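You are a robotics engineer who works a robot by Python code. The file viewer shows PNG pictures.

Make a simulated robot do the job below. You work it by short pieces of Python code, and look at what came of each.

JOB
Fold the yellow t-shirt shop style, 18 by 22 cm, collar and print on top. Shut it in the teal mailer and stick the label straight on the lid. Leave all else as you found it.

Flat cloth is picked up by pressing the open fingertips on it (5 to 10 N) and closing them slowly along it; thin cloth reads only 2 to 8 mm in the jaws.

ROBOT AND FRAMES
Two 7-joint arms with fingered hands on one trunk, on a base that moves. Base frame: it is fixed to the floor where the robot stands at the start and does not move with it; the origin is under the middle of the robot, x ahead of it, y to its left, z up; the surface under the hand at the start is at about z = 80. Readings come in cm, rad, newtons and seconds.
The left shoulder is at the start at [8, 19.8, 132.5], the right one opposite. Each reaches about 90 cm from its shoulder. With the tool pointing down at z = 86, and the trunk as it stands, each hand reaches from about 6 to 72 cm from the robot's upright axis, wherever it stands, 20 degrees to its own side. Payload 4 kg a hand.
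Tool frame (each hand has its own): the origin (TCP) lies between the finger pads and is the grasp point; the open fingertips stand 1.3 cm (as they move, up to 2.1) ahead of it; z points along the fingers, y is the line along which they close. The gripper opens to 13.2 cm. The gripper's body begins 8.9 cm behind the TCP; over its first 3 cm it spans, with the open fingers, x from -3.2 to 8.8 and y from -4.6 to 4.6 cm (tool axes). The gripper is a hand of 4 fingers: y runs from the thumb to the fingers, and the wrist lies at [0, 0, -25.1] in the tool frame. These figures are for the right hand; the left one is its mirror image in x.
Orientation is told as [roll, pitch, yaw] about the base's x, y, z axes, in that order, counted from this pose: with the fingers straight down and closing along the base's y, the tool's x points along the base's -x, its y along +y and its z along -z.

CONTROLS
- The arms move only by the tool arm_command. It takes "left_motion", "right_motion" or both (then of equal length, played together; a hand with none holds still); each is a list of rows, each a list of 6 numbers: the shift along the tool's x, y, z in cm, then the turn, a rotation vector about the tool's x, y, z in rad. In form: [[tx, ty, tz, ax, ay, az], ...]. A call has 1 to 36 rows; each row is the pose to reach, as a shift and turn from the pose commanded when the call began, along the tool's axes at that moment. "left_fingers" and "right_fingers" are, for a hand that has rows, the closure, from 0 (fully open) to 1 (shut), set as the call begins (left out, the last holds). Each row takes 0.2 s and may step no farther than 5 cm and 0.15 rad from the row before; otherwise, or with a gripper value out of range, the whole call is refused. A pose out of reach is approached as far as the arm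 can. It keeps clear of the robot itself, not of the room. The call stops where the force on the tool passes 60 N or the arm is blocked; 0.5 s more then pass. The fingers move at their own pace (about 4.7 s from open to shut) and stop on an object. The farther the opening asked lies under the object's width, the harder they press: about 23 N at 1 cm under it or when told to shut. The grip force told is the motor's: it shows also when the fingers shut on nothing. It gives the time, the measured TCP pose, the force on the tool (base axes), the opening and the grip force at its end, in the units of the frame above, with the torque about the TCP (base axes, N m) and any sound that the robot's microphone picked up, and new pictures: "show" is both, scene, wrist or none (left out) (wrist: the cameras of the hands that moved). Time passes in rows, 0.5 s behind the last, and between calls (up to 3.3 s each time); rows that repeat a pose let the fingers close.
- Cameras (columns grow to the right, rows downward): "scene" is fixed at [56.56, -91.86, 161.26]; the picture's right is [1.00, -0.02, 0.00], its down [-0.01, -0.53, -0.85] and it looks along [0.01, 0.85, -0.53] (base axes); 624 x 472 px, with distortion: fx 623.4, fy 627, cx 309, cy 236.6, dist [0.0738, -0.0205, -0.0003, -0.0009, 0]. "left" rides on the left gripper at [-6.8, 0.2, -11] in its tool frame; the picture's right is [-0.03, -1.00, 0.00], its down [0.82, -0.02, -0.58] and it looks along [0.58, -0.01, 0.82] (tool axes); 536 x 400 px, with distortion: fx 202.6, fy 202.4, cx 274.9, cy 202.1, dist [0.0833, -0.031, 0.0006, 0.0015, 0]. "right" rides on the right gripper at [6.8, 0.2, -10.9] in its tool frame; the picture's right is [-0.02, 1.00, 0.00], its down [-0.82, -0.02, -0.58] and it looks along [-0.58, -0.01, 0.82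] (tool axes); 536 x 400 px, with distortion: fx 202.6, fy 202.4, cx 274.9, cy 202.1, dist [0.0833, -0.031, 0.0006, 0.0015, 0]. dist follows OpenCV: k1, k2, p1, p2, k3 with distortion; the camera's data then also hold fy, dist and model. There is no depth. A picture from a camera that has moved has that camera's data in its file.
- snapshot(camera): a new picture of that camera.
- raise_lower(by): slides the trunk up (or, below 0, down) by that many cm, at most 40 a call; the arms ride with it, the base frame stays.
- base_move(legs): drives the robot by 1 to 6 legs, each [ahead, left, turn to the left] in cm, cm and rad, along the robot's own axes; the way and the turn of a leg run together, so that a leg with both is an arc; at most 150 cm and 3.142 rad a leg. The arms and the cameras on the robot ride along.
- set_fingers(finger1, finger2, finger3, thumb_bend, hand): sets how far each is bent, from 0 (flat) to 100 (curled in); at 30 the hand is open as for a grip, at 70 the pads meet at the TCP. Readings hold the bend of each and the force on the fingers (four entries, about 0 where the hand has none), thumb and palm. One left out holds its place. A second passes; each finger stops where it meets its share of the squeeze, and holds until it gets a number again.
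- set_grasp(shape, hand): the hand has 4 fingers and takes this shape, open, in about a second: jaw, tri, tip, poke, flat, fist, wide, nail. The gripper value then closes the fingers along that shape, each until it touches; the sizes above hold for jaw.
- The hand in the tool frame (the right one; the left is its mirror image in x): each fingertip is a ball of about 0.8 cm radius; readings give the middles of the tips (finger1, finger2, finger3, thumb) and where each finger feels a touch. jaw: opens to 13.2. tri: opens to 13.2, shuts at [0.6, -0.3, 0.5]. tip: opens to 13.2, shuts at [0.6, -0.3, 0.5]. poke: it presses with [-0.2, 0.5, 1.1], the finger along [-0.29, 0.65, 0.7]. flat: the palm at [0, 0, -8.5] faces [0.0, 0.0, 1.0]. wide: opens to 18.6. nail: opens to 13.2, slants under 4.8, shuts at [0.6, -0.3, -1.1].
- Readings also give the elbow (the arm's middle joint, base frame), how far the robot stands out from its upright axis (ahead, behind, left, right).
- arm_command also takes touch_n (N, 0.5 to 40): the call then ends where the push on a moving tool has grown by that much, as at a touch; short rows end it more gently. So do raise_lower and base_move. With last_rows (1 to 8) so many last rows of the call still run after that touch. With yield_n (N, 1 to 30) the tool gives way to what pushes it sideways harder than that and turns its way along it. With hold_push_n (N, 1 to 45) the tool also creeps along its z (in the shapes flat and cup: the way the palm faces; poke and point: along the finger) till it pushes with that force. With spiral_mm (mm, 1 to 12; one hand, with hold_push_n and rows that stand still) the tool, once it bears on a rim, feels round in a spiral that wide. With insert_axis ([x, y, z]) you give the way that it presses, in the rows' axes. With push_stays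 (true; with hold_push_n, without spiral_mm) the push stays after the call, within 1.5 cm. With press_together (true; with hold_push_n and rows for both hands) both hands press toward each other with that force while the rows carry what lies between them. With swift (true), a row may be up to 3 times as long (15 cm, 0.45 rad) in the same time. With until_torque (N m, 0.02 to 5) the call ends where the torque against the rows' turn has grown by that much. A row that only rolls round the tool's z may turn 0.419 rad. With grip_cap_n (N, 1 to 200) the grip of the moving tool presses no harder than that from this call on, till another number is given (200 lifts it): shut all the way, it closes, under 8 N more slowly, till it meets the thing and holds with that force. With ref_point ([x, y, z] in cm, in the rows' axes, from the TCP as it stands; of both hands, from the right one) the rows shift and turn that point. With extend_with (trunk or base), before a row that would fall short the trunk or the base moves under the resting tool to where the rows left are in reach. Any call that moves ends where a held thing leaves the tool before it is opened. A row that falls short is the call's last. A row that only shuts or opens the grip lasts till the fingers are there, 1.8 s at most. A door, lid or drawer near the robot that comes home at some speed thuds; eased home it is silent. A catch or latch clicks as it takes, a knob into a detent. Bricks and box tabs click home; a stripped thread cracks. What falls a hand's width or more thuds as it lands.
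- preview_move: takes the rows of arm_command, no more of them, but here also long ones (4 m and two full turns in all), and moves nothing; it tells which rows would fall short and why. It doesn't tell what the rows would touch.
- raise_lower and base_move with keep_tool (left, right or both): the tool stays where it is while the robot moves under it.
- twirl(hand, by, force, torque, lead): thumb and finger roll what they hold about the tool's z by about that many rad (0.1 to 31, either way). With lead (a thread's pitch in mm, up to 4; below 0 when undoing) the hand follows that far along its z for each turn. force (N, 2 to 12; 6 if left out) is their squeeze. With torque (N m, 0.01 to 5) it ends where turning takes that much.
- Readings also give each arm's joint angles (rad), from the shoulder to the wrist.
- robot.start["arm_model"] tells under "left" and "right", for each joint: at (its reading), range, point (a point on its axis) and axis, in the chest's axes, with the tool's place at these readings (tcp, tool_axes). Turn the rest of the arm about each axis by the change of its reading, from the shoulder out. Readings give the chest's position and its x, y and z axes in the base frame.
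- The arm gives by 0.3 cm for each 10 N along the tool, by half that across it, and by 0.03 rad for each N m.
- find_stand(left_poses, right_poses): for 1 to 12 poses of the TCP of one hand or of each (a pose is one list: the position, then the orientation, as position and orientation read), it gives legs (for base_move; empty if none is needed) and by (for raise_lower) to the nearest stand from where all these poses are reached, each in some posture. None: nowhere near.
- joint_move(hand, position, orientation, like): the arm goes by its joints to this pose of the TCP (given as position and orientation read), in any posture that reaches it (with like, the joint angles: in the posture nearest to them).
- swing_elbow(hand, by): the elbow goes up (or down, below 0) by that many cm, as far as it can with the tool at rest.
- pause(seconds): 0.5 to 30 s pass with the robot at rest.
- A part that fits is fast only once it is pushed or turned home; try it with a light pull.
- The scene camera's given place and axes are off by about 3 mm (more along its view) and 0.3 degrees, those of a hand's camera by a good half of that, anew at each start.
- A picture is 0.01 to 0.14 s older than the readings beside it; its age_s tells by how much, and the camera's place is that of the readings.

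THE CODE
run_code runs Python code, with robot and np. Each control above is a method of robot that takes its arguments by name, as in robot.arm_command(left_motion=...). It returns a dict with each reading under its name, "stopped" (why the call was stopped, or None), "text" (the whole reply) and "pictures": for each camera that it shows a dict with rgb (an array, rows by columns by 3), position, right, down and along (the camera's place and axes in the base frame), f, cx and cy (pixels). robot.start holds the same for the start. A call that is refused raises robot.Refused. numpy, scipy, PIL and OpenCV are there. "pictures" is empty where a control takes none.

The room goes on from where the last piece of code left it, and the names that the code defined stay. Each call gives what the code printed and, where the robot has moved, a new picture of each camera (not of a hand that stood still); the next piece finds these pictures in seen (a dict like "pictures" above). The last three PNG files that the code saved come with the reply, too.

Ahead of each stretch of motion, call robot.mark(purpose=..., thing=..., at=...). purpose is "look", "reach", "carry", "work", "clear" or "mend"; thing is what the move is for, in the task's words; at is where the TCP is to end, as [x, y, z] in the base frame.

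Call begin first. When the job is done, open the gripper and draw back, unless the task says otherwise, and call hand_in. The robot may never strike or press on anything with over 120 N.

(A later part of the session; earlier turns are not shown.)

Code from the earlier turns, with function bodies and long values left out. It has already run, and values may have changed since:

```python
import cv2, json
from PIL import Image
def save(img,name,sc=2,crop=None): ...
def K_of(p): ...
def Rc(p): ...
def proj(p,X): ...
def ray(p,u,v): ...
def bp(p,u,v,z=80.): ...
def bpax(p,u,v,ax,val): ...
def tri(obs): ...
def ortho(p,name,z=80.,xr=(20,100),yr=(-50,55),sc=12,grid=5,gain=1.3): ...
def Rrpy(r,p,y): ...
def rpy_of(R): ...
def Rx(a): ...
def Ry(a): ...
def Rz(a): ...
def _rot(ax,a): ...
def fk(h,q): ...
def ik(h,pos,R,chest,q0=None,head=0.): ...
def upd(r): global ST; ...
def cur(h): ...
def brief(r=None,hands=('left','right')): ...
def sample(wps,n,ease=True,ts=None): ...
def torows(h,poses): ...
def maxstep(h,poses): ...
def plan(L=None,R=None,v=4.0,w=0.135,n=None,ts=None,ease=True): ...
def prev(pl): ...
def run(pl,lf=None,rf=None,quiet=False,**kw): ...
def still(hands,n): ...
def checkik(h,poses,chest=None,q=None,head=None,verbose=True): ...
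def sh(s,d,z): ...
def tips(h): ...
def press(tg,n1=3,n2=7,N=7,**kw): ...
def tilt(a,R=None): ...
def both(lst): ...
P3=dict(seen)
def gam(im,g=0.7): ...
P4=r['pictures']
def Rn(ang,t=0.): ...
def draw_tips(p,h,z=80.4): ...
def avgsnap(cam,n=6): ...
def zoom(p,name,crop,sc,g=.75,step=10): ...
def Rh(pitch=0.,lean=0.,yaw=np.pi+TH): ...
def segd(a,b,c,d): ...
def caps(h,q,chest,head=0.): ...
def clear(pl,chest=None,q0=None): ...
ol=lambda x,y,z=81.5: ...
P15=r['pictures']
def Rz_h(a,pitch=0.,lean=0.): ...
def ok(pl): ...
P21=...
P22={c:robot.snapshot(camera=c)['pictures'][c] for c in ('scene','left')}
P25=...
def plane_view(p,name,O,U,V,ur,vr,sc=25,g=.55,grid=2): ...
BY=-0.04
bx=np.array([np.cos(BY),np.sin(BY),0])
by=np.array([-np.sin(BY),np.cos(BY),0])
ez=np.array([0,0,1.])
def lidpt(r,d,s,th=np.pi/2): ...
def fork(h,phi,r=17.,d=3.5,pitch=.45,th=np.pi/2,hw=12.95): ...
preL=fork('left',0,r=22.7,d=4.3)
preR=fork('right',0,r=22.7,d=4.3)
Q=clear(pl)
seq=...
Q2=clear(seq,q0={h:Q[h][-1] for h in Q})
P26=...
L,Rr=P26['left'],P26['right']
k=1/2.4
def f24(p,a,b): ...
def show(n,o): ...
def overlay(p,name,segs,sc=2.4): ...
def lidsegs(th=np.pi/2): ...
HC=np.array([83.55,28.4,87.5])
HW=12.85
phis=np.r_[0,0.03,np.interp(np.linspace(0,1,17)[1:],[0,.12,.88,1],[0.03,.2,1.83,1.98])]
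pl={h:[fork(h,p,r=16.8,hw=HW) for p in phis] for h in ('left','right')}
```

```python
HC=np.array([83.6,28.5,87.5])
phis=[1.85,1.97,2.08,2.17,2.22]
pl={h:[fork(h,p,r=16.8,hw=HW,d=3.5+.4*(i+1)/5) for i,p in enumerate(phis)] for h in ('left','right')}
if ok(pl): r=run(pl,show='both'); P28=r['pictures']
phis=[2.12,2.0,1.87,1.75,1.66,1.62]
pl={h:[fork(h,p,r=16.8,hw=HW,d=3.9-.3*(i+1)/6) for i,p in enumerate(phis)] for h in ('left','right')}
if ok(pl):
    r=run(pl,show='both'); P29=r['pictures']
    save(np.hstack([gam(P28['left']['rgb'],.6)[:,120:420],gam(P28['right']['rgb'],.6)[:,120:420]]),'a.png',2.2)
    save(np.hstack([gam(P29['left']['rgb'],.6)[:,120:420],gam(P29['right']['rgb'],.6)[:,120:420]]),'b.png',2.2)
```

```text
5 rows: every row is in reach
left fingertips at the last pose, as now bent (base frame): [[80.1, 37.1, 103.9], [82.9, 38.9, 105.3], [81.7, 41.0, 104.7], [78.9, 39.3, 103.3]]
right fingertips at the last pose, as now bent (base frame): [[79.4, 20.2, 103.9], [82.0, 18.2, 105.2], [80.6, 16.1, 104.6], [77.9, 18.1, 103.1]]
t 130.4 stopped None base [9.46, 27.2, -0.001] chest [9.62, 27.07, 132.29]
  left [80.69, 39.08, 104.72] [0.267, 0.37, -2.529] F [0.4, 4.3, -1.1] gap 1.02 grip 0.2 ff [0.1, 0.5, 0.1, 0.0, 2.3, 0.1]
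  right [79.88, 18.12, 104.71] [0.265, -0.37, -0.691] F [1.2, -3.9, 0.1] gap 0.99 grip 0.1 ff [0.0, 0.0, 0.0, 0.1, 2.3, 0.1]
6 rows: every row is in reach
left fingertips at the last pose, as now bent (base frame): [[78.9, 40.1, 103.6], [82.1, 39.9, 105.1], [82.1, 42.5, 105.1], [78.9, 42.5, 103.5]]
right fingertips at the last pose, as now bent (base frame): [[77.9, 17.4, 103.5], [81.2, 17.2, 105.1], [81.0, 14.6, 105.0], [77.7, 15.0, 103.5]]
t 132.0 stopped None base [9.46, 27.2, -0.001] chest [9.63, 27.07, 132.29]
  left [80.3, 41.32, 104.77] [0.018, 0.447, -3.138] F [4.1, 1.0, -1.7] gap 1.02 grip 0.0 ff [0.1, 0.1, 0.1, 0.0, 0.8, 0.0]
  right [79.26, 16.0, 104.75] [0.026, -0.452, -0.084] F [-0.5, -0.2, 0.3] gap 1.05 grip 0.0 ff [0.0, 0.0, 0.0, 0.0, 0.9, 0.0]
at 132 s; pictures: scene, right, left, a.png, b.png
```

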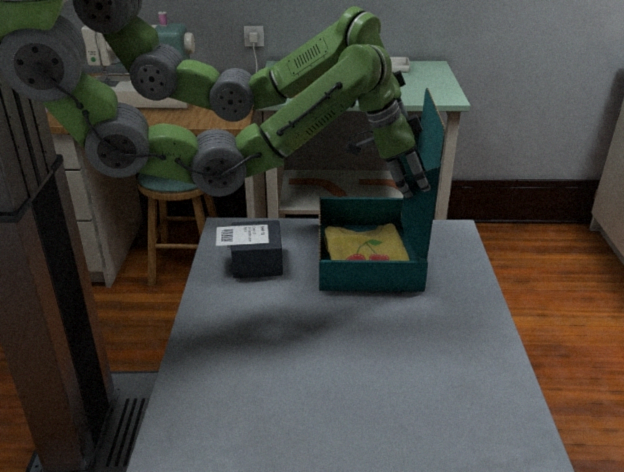

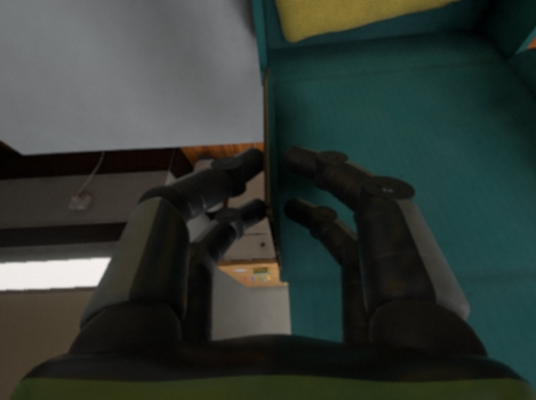

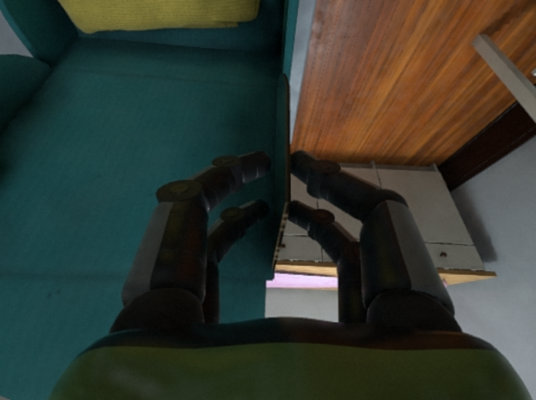

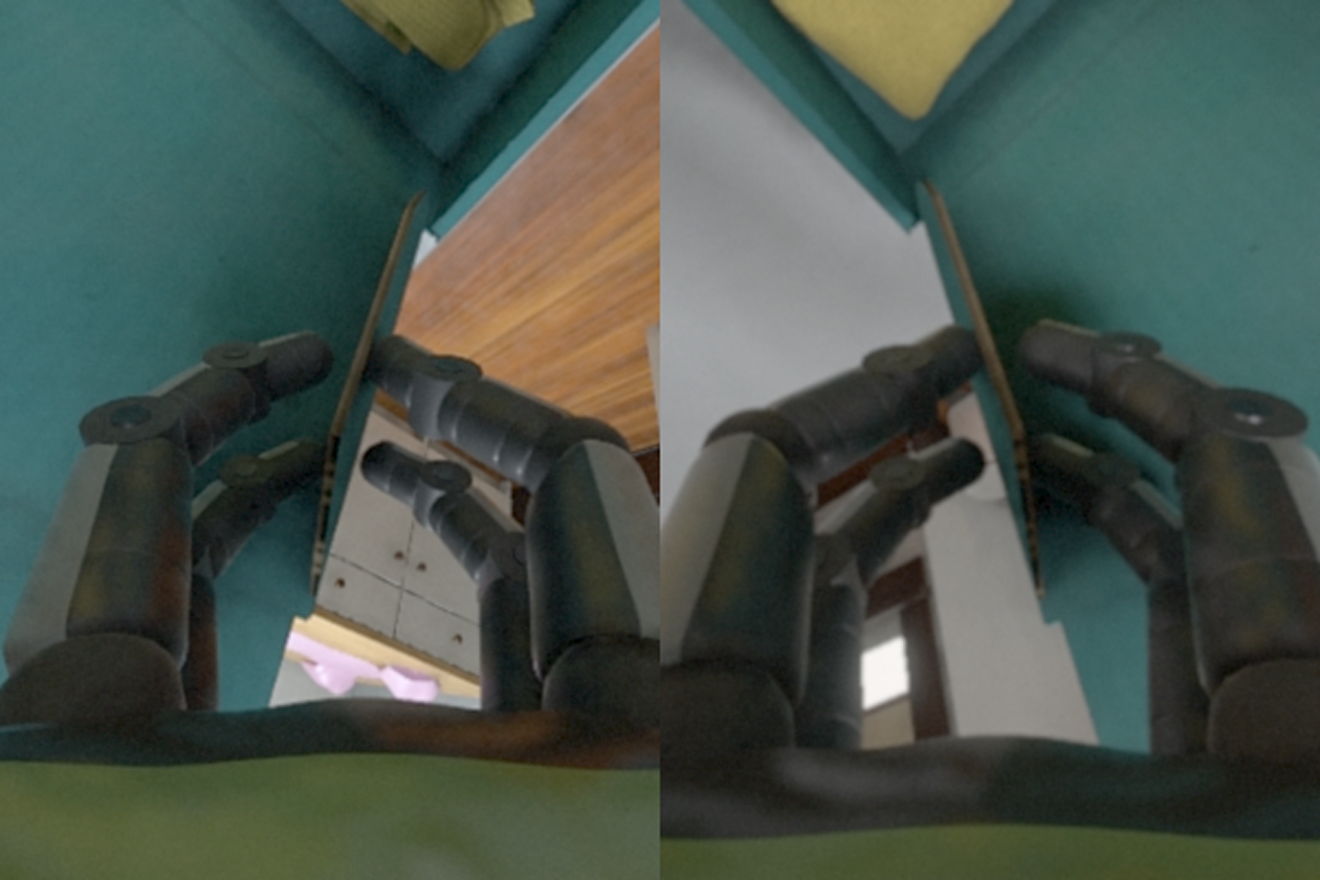

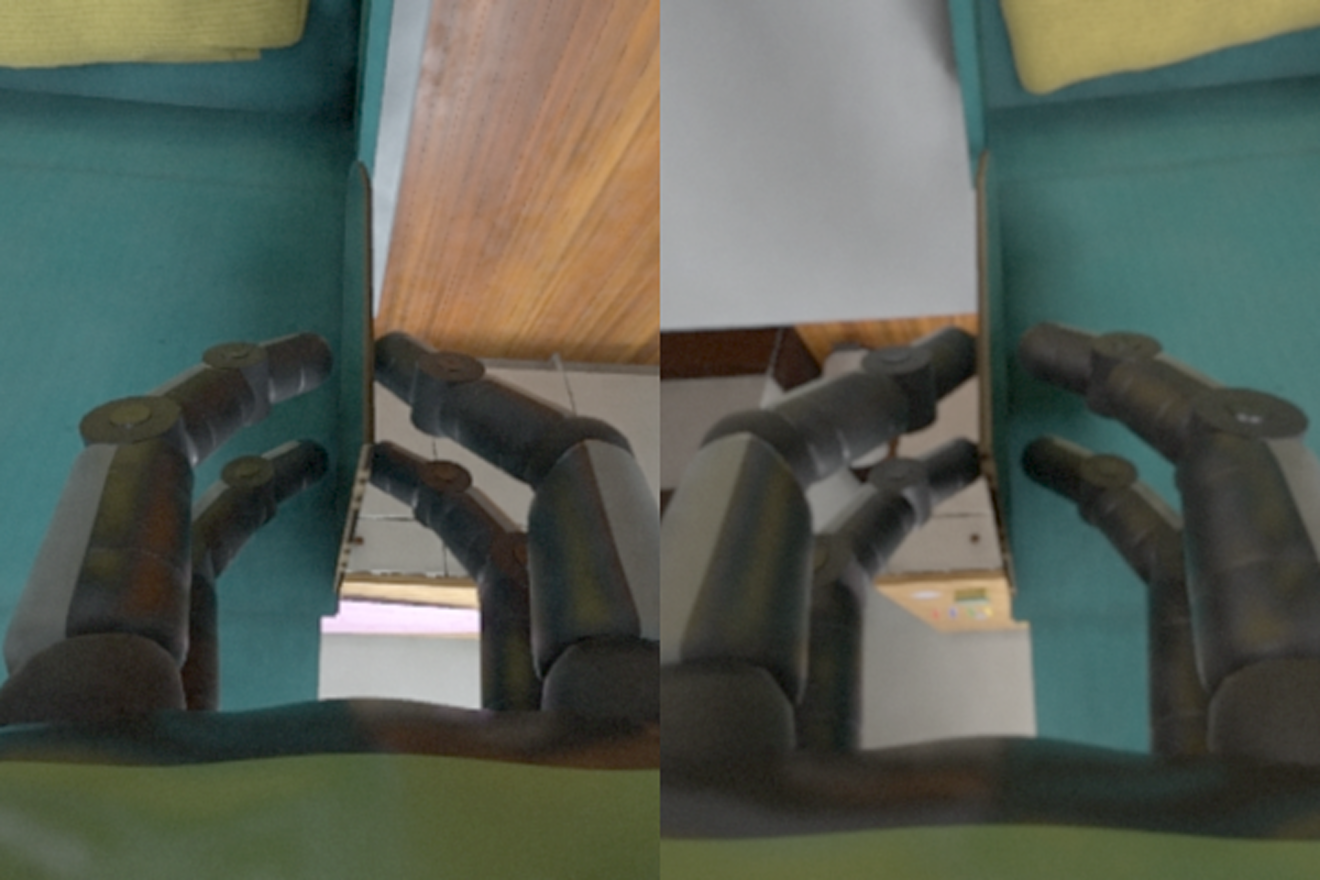

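```python
th0=np.radians(91)
pl1=plan(L=[fork('left',1.62,r=16.8,hw=HW,d=3.6,pitch=.22+.017,th=th0)],R=[fork('right',1.62,r=16.8,hw=HW,d=3.6,pitch=.22+.017,th=th0)],n=3)
ths=np.radians(np.r_[91,91,np.interp(np.linspace(0,1,17)[1:],[0,.13,.87,1],[91,87,42,38.5])])
arc={h:[fork(h,1.62,r=16.8,hw=HW,d=3.6,pitch=.237,th=t) for t in ths] for h in ('left','right')}
allp={h:pl1[h]+arc[h] for h in arc}; Q=clear(allp); print(Q['left'][:,4],Q['right'][:,4])
p,R=arc['right'][-1]; print('TCP',p,'cam corners',[p+R@np.array([x,0,z]) for x,z in ((10,-10),(10,-14),(6,-9.5))])
if ok(allp):
    robot.mark(purpose='work',thing='teal mailer lid',at=[float(a) for a in p])
    r=run(pl1)
    half={h:arc[h][:12] for h in arc}
    r=run(half,lf=1,rf=1,grip_cap_n=6,show='both'); P30=r['pictures']
    save(np.hstack([gam(P30['left']['rgb'],.55)[:,100:440],gam(P30['right']['rgb'],.55)[:,100:440]]),'a.png',2); zoom(P30['scene'],'s.png',(270,100,460,300),5,.6)
```

```text
left err [0. 0. 0. 0. 0. 0. 0. 0. 0. 0. 0. 0. 0. 0. 0. 0. 0. 0. 0. 0. 0.] qend [-0.14 -0.31  0.29  1.92  2.77  0.9   1.53]
right err [0. 0. 0. 0. 0. 0. 0. 0. 0. 0. 0. 0. 0. 0. 0. 0. 0. 0. 0. 0. 0.] qend [-0.36 -0.25  0.22  1.95  2.39  1.01  1.85]
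clear [11.8 11.8 11.8 11.8 11.8 11.8 11.8 11.8 11.8 11.8 11.8 11.8 11.8 11.8
 11.8 11.8 11.8 11.8 11.8 11.8 11.8]
[2.34 2.31 2.3  2.3  2.3  2.29 2.29 2.29 2.31 2.35 2.38 2.43 2.48 2.53
 2.58 2.63 2.67 2.71 2.74 2.76 2.77] [2.25 2.23 2.22 2.22 2.22 2.21 2.2  2.2  2.21 2.23 2.25 2.29 2.32 2.35
 2.38 2.41 2.43 2.43 2.42 2.41 2.39]
TCP [67.27 16.47 95.35] cam corners [array([54.02, 17.48, 90.51]), array([50.39, 17.62, 92.2 ]), array([56.15, 17.2 , 93.92])]
21 rows: every row is in reach
left fingertips at the last pose, as now bent (base frame): [[68.0, 40.5, 93.5], [69.6, 40.5, 96.8], [69.5, 43.0, 96.7], [68.0, 43.0, 93.3]]
right fingertips at the last pose, as now bent (base frame): [[67.0, 17.8, 93.6], [68.5, 17.7, 96.8], [68.3, 15.1, 96.7], [66.8, 15.3, 93.5]]
t 133.2 stopped None base [9.46, 27.2, -0.001] chest [9.68, 27.06, 132.29]
  left [80.74, 41.31, 104.79] [0.011, 0.22, -3.136] F [3.7, 2.6, -1.6] gap 1.05 grip 0.1 ff [0.0, 0.0, 0.0, 0.0, 1.2, 0.1]
  right [79.72, 16.02, 104.75] [0.005, -0.215, -0.091] F [0.5, -0.4, -1.1] gap 1.05 grip 0.0 ff [0.0, 0.0, 0.0, 0.0, 1.2, 0.0]
t 136.2 stopped None base [9.46, 27.2, -0.001] chest [9.25, 27.07, 132.3]
  left [71.38, 41.63, 100.19] [0.047, 0.815, -3.114] F [2.4, 0.9, 1.1] gap 0.58 grip 5.5 ff [3.3, 5.8, 4.5, 0.0, 4.4, 0.0]
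  right [70.37, 16.33, 100.16] [0.054, -0.815, -0.112] F [-0.9, -0.7, 3.1] gap 0.37 grip 7.0 ff [3.3, 5.8, 5.6, 0.0, 4.5, 0.1]
at 136 s; pictures: scene, right, left, a.png, s.png
```

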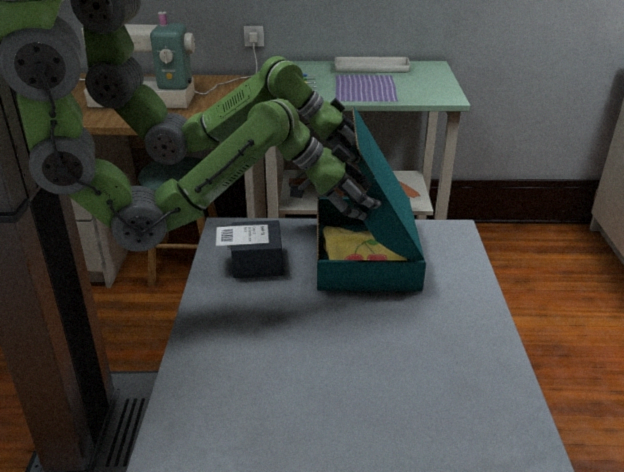

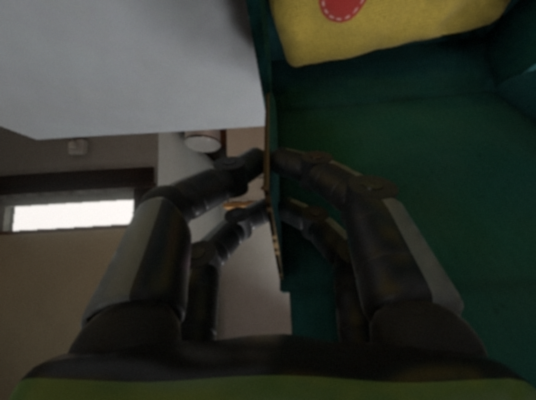

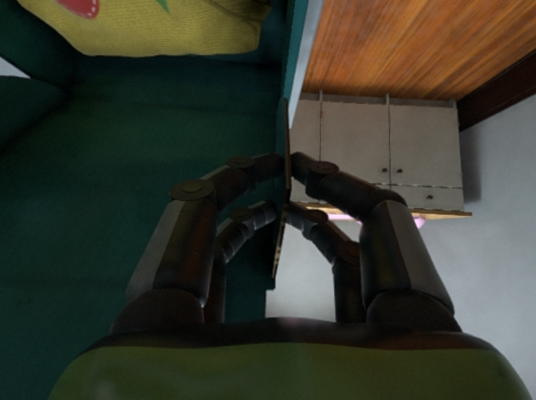

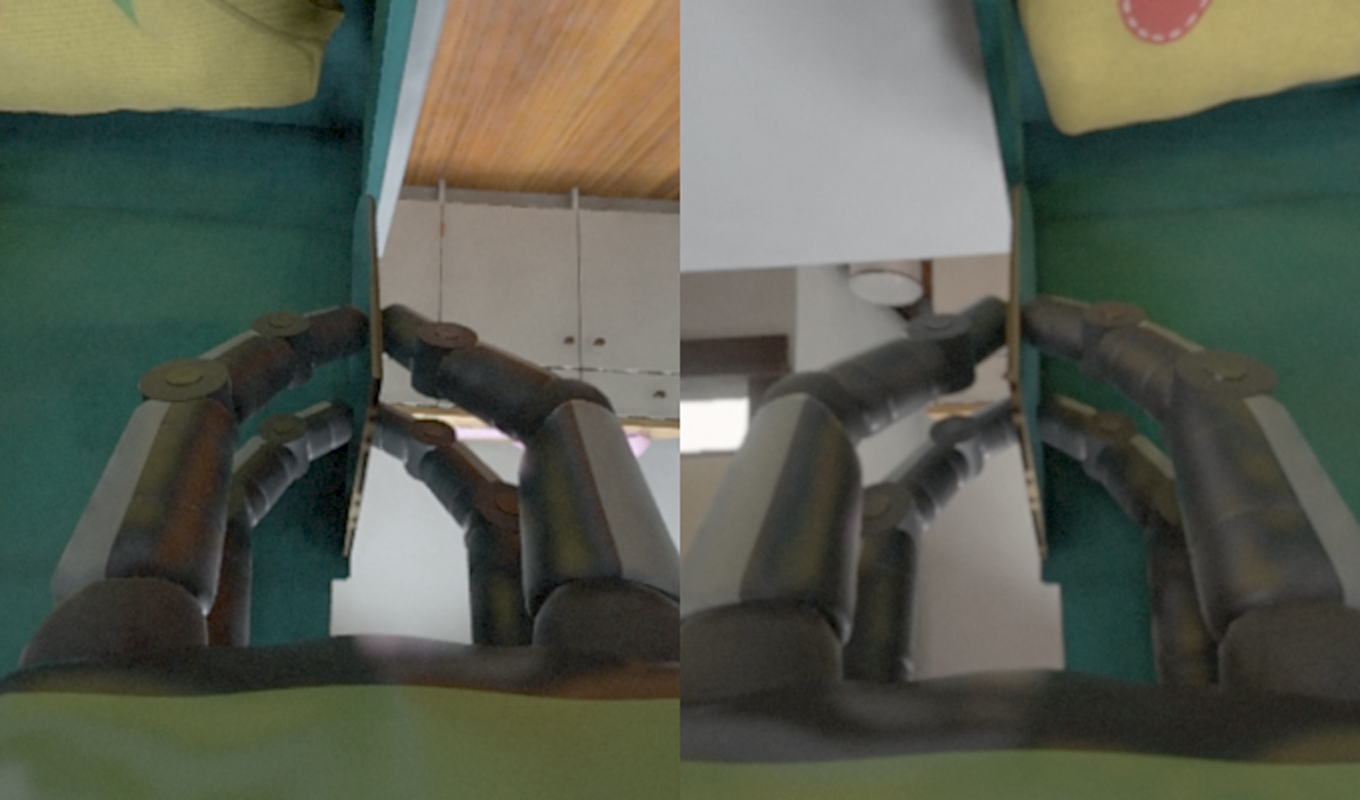

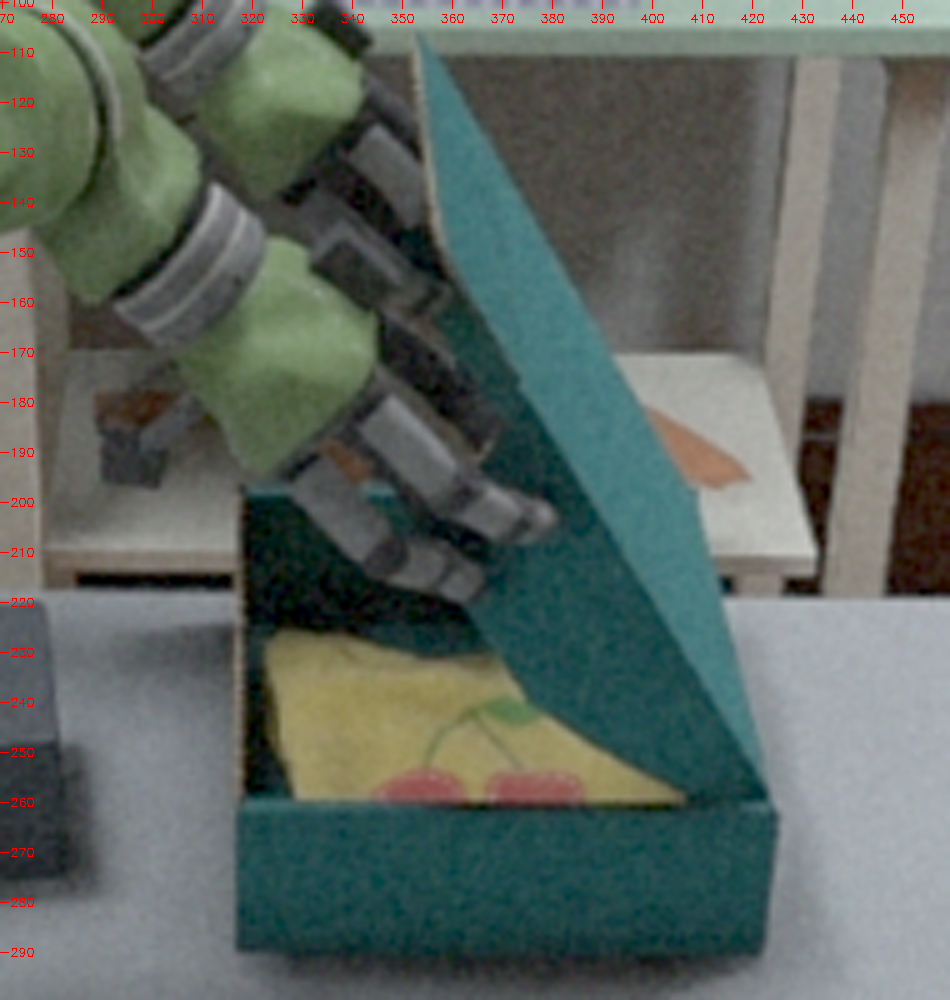

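```python
brief()
def inbox(X): d=np.atleast_2d(X)-HC; return np.c_[d@bx,d@by,d[:,2]]
for h in ('left','right'): print(h,inbox(tips(h)))
Ql,Qr=avgsnap('left'),avgsnap('right')
zl=zoom(Ql,'l.png',(230,0,340,200),6,.5); zr=zoom(Qr,'r.png',(220,0,330,200),6,.5)
```

```text
t 136.2 stopped None base [9.46, 27.2, -0.001] chest [9.25, 27.07, 132.3]
  left [71.38, 41.63, 100.19] [0.047, 0.815, -3.114] F [2.4, 0.9, 1.1] gap 0.58 grip 5.5 ff [3.3, 5.8, 4.5, 0.0, 4.4, 0.0]
  right [70.37, 16.33, 100.16] [0.054, -0.815, -0.112] F [-0.9, -0.7, 3.1] gap 0.37 grip 7.0 ff [3.3, 5.8, 5.6, 0.0, 4.5, 0.1]
left [[-13.69  12.1   11.18]
 [-11.13  12.    13.69]
 [-11.2   13.48  13.7 ]
 [-13.75  13.62  11.01]]
right [[-13.59 -12.19  11.11]
 [-11.16 -12.07  13.65]
 [-11.14 -13.45  13.62]
 [-13.68 -13.74  10.96]]
at 136 s; pictures: l.png, r.png
```

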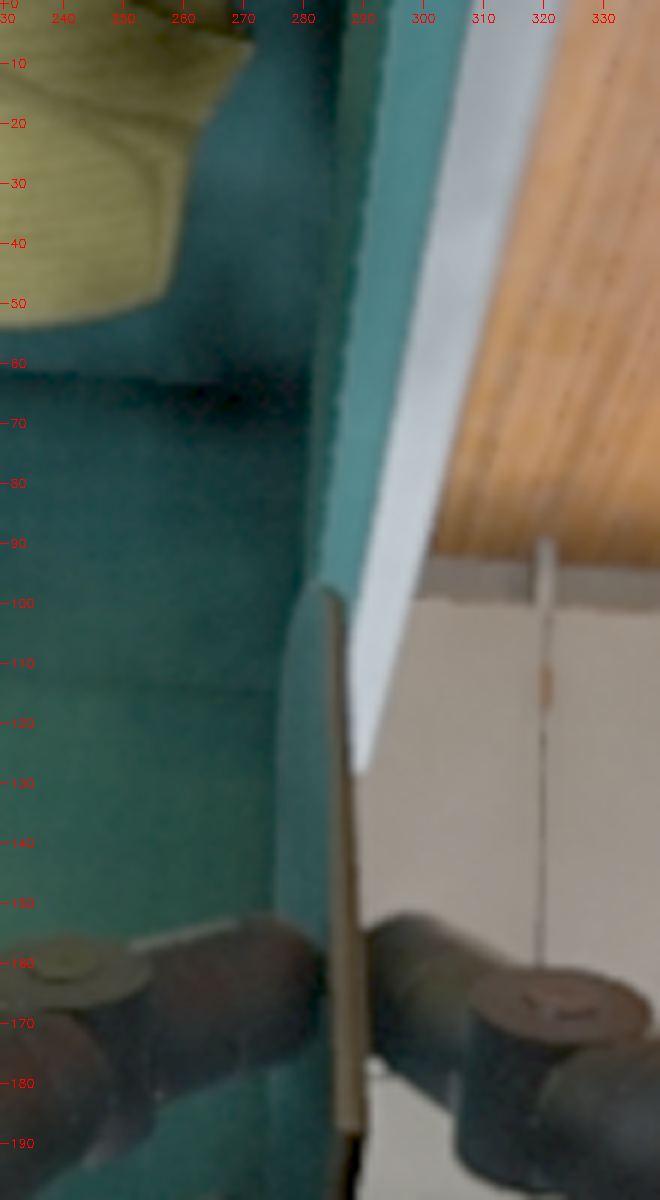

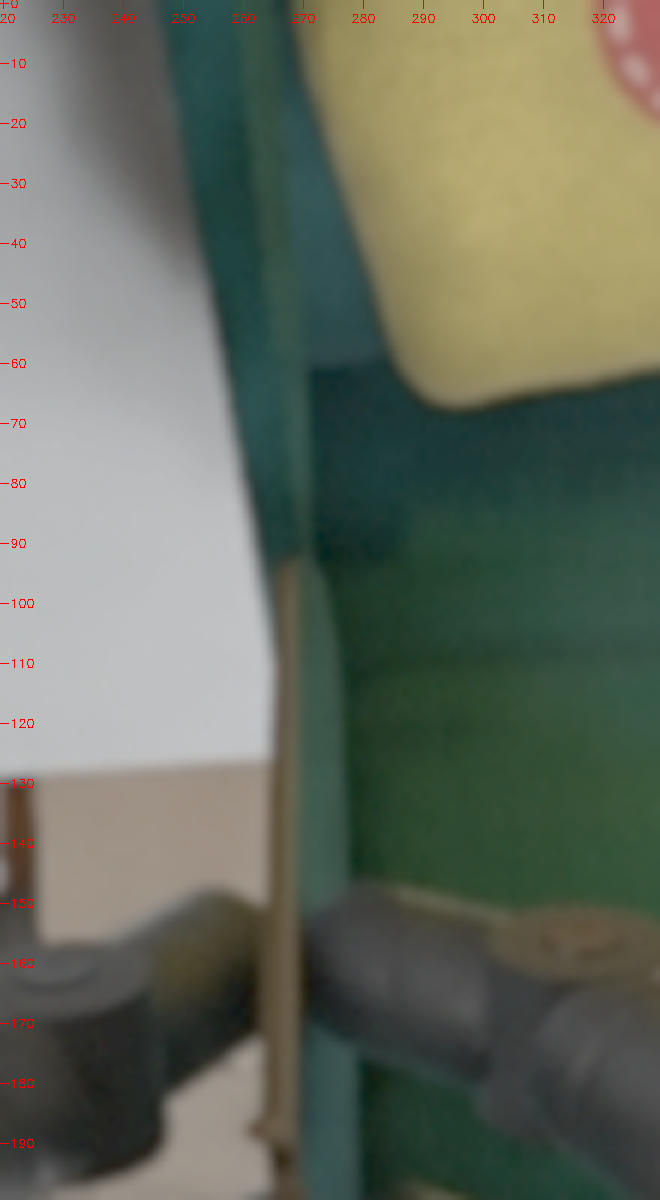

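```python
ths=np.radians([55.5,52,48,44.5,41.5,39.3,38.3]); ph=[1.68,1.73,1.76,1.76,1.76,1.76,1.76]
pl={h:[fork(h,p,r=16.8,hw=HW,d=3.6,pitch=.237,th=t) for t,p in zip(ths,ph)] for h in ('left','right')}
if ok(pl):
    r=run(pl,show='both'); P31=r['pictures']
    save(np.hstack([gam(P31['left']['rgb'],.5)[:,100:440],gam(P31['right']['rgb'],.5)[:,100:440]]),'a.png',2); zs=zoom(avgsnap('scene'),'s.png',(270,120,460,300),5,.6)
```

```text
7 rows: every row is in reach
left fingertips at the last pose, as now bent (base frame): [[68.0, 40.5, 93.5], [69.6, 40.8, 96.7], [69.5, 42.3, 96.5], [67.9, 42.0, 93.1]]
right fingertips at the last pose, as now bent (base frame): [[67.1, 17.8, 93.5], [68.7, 17.3, 96.7], [68.5, 15.9, 96.5], [67.0, 16.3, 93.2]]
t 138.1 stopped None base [9.47, 27.2, -0.001] chest [9.29, 27.05, 132.29]
  left [68.35, 41.2, 95.28] [0.379, 1.107, -2.759] F [3.9, 2.6, 1.0] gap 0.65 grip 6.0 ff [3.0, 5.8, 5.3, 0.1, 4.5, 0.1]
  right [67.38, 17.01, 95.19] [0.386, -1.101, -0.468] F [0.0, -1.9, 0.6] gap 0.34 grip 5.7 ff [2.7, 6.1, 6.3, 0.0, 4.1, 0.1]
at 138 s; pictures: scene, right, left, a.png, s.png
```

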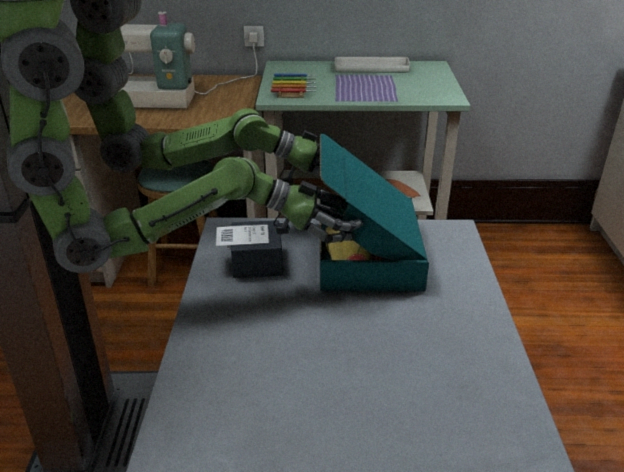

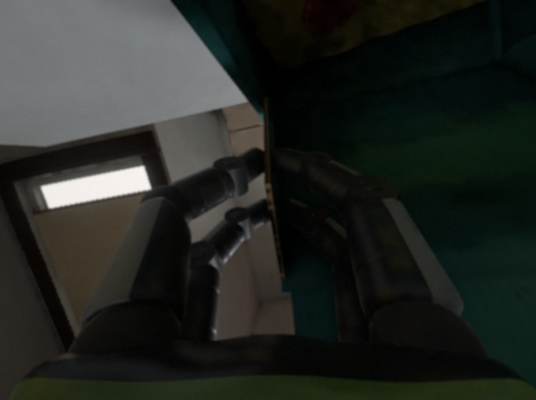

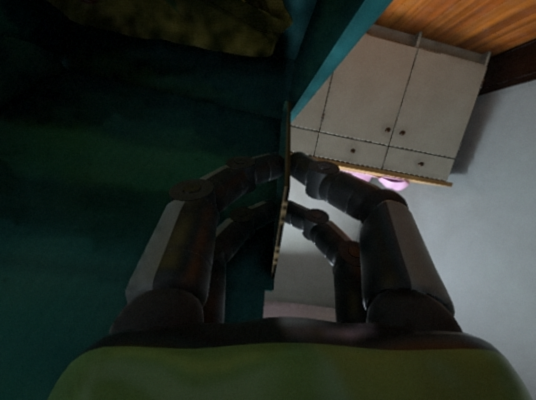

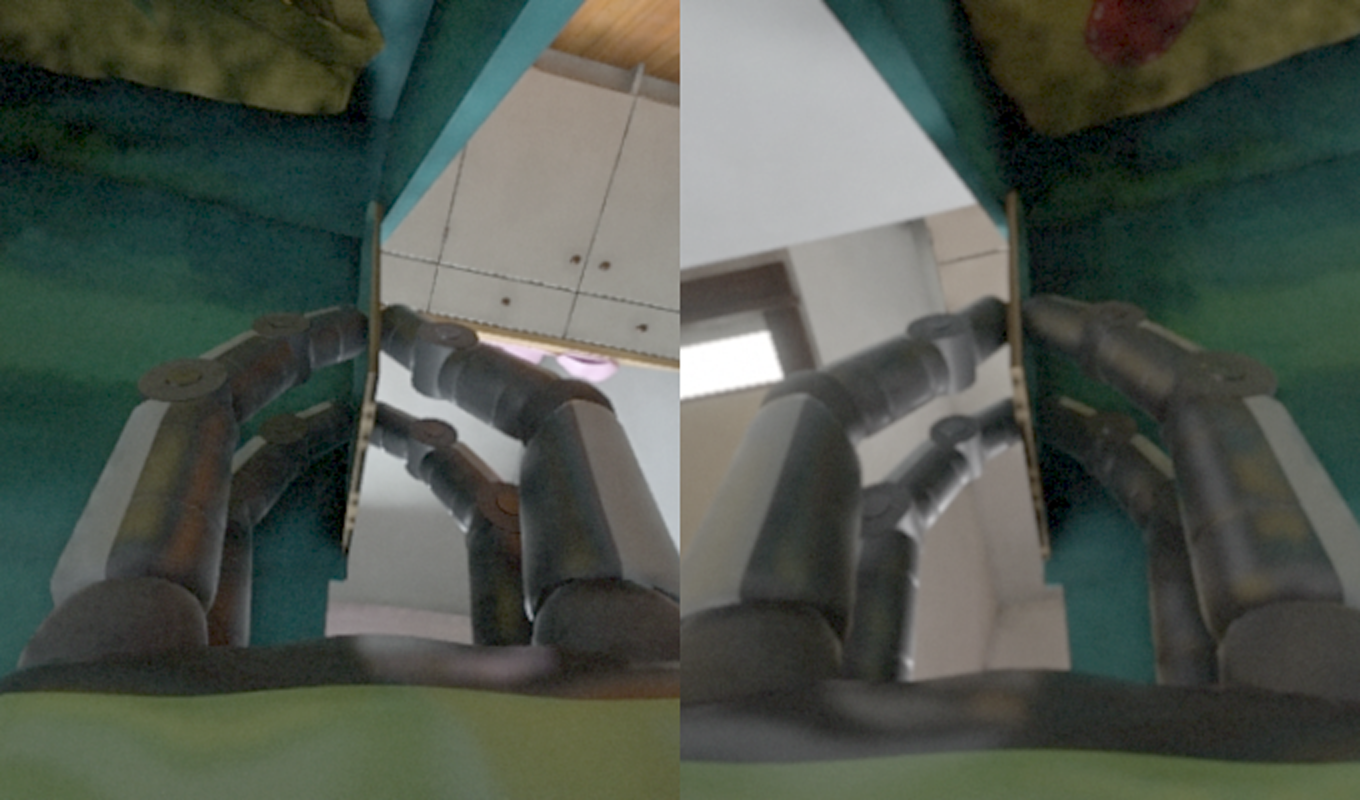

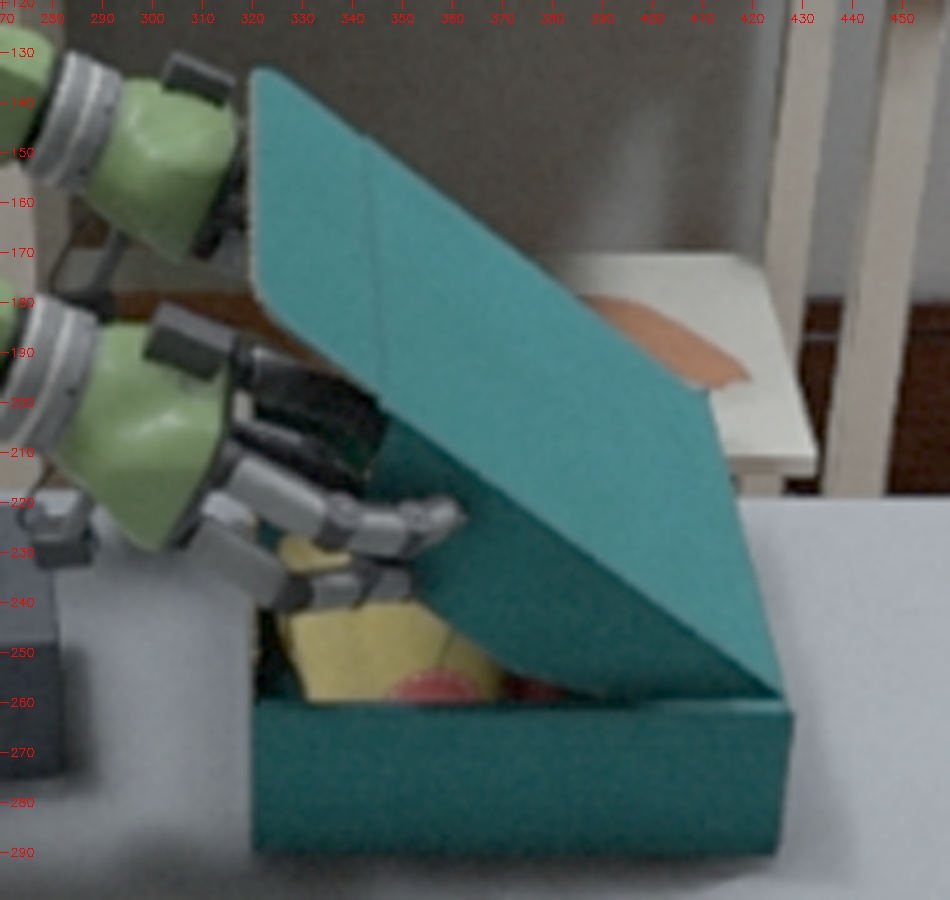

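```python
HC=np.array([83.9,28.5,87.6])
def BXZ(X,s,Z): return HC-X*bx+s*by+Z*ez
def hand_pts(h,p,R,gap):
    g=gap/2+.8; sg=1 if h=='right' else -1; out=[]
    prof=[(g,.5),(g+1.4*(1.25-gap/14),-2.),(g+3.1*(1.15-gap/16),-4.8),(3.6,-9.)]
    for x in (-1.8,1.8):
        for sy in (-1,1):
            for (a,b),(c,d) in zip(prof[:-1],prof[1:]):
                for t in (0,.33,.66): out.append((x,sy*(a+(c-a)*t),b+(d-b)*t,.85 if b>0 and t==0 else 1.05))
    for x in (-2,2):
        for y in (-3.2,0,3.2):
            for z in (-10.3,-14,-18): out.append((x,y,z,1.6))
    for x,z in ((7.8,-11.8),(5,-13),(-4.6,-14),(-4.6,-16)): out.append((sg*x,0,z,1.9))
    o=np.array(out); return p+o[:,:3]@R.T,o[:,3]
def boxd(P,lo,hi): return np.linalg.norm(np.maximum(np.maximum(np.array(lo)-P,P-np.array(hi)),0),axis=1)
def lid_clear(h,poses,th,gap):
    er=-bx*np.cos(th)+ez*np.sin(th); ed=-bx*np.sin(th)-ez*np.cos(th); res=[]
    for p,R in poses:
        P,rad=hand_pts(h,p,R,gap); D=P-HC; Lq=np.c_[D@er,D@ed,D@by]; Bq=np.c_[-D@bx,D@by,D[:,2]]
        d=np.minimum.reduce([boxd(Lq,(0,-.15,-12.9),(21.8,.15,12.9)),boxd(Lq,(21.8,-.15,-12.4),(28.3,.15,12.4)),boxd(Lq,(5,0,12.7),(20.5,6.1,13.1)),boxd(Lq,(5,0,-13.1),(20.5,6.1,-12.7)),boxd(Bq,(-.2,-13.9,-8),(22.2,13.9,0)),boxd(P,(38,20.5,80),(53,32.7,88.9))])
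        res.append((d-rad).min())
    return np.round(res,1)
def Apose(X,Z,pitch,s=8.8,gap=3.2):
    R=Rz(BY)@Ry(-pitch)@Rrpy(0,0,np.pi/2)
    return BXZ(X,s,Z)-R@np.array([0,-(gap/2+.8),.5]),R
def flapball(th,psi,l,off=.95,Rc=21.7):
    th,psi=np.radians(th),np.radians(psi); a=th-psi
    return Rc*np.cos(th)+l*np.cos(a)-off*np.sin(a), Rc*np.sin(th)+l*np.sin(a)+off*np.cos(a)
pL,RL=cur('left'); zt=RL[:,2]
w1=(pL-zt*.3+by*.3,RL); w2=(pL-zt*6.5+by*1.0,RL)
Rm=Rz(BY)@Ry(-1.0)@Rrpy(0,0,2.95); w3=(pL-zt*8.5+by*7.5+ez*1.5,Rm)
w4=(BXZ(26,19,18),Rz(BY)@Ry(-.75)@Rrpy(0,0,2.1))
w5=Apose(*flapball(38,0,8.3,3.2),.62,s=11); w6=Apose(*flapball(38,0,4.9,1.5),.6)
pl=plan(L=[w1,w2,w3,w4,w5,w6],n=28,ts=[0,4,8,12.5,19,24.5,28],ease=False)
print(maxstep('left',pl['left'])); Q,e=checkik('left',pl['left']); print(Q[:,4]); print(lid_clear('left',pl['left'],np.radians(38.3),3.2)); prev(pl)
overlay(avgsnap('scene'),'s.png',lidsegs(np.radians(38.3))+[(lidpt(28.2,0,-11,np.radians(38.3)),lidpt(28.2,0,11,np.radians(38.3)))])
```

```text
(np.float64(2.0910718730163307), 0.13597659812419968)
left err [0.  0.  0.  0.  0.  0.  0.  0.  0.  0.  0.3 0.4 0.1 0.  0.  0.  0.  0.
 0.  0.  0.  0.  0.  0.  0.  0.  0.  0. ] qend [-0.26  0.08  0.34  2.13  1.98  2.56 -0.9 ]
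[2.74 2.74 2.74 2.75 2.75 2.74 2.73 2.74 2.79 2.85 2.85 2.85 2.85 2.82
 2.76 2.68 2.58 2.46 2.34 2.25 2.14 2.03 1.93 1.86 1.83 1.86 1.91 1.98]
[0.2 0.2 0.3 0.4 0.6 0.8 1.4 2.1 2.2 2.4 3.  3.7 3.9 4.  4.1 4.2 4.4 4.7
 4.9 4.6 3.8 2.6 2.5 2.5 2.3 1.8 1.2 0.4]
28 rows: left hand would fall short: row 11, 12 (row 11: joint 4, 5 at its end (1 is at the shoulder); short by 1.2 cm and 0.035 rad; another posture of the arm reaches the last pose; with extend_with the robot looks for a place from which the rows are in reach)
left fingertips at the last pose, as now bent (base frame): [[62.1, 40.1, 103.7], [61.8, 36.5, 103.4], [62.9, 36.4, 104.3], [63.3, 40.0, 104.5]]
at 138 s; pictures: scene, s.png
```

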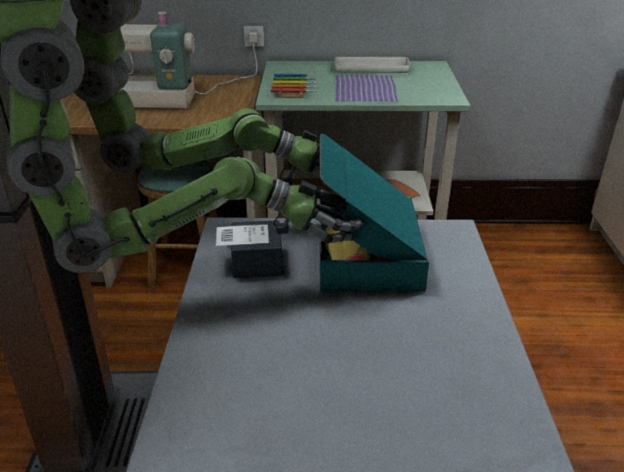

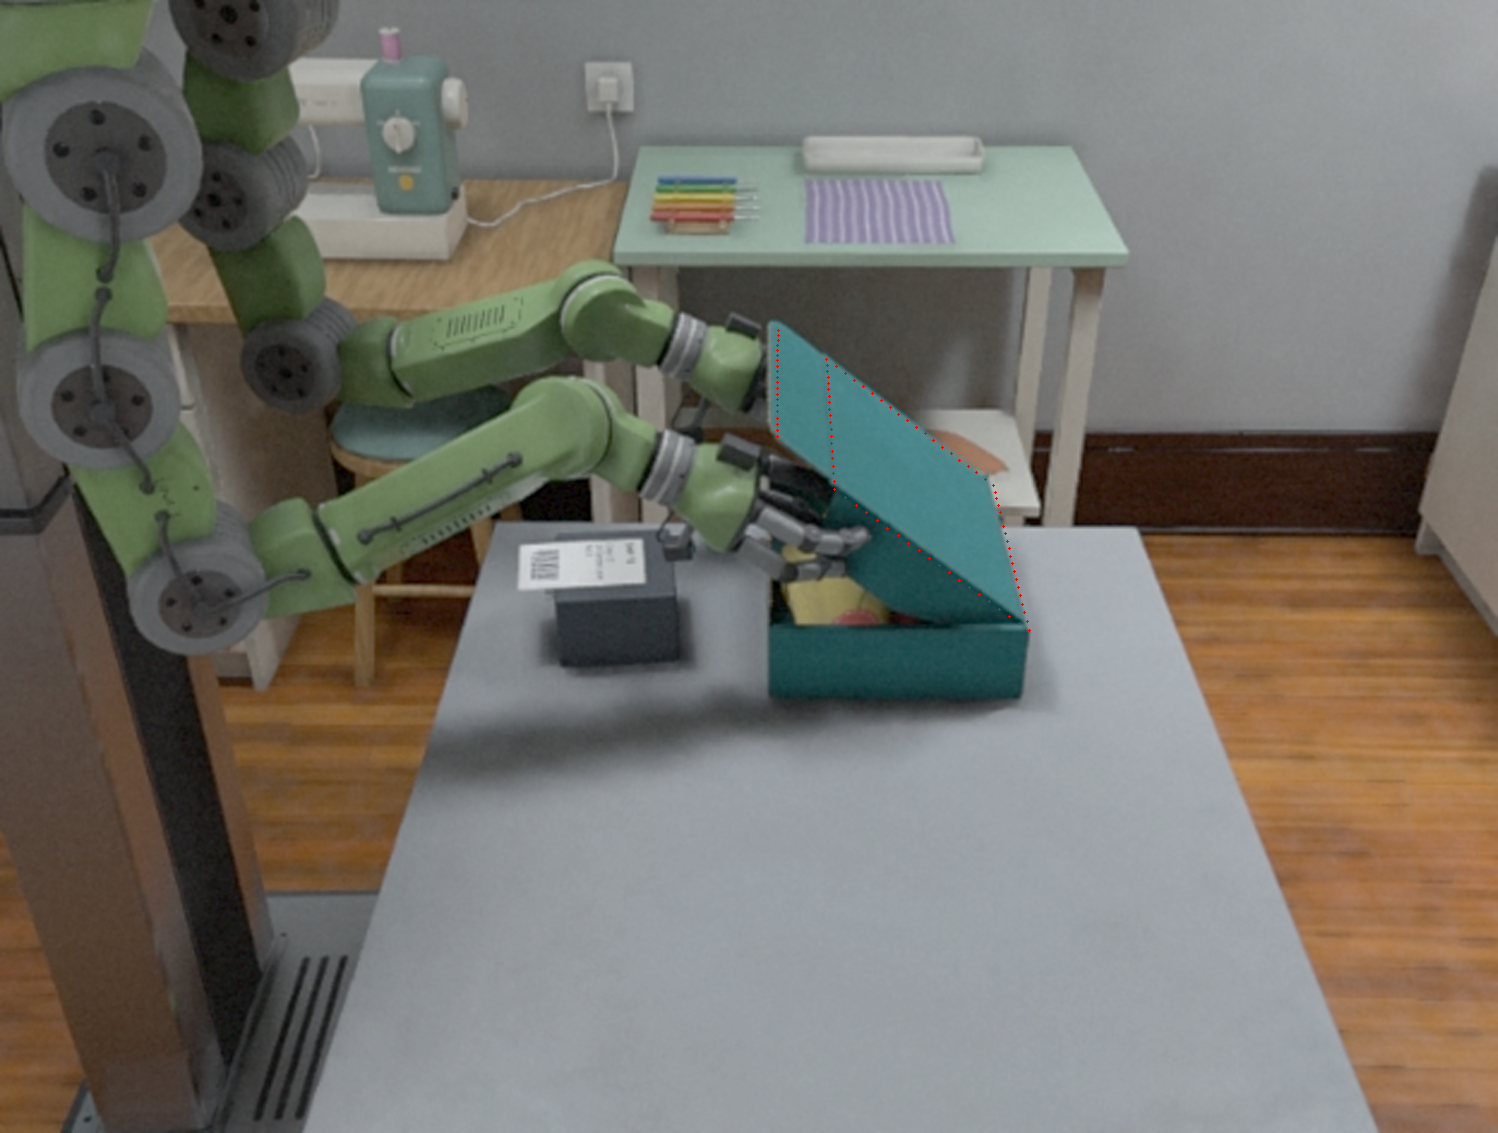

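```python
from PIL import Image
for c in ['scene','left','right']:
    s=robot.snapshot(camera=c)
    pic=s['pictures'][c]
    im=Image.fromarray(pic['rgb'])
    im=im.resize((im.width*2,im.height*2),Image.LANCZOS)
    im.save(f'now_{c}.png')
```

```text
at 138 s; pictures: now_scene.png, now_left.png, now_right.png
```

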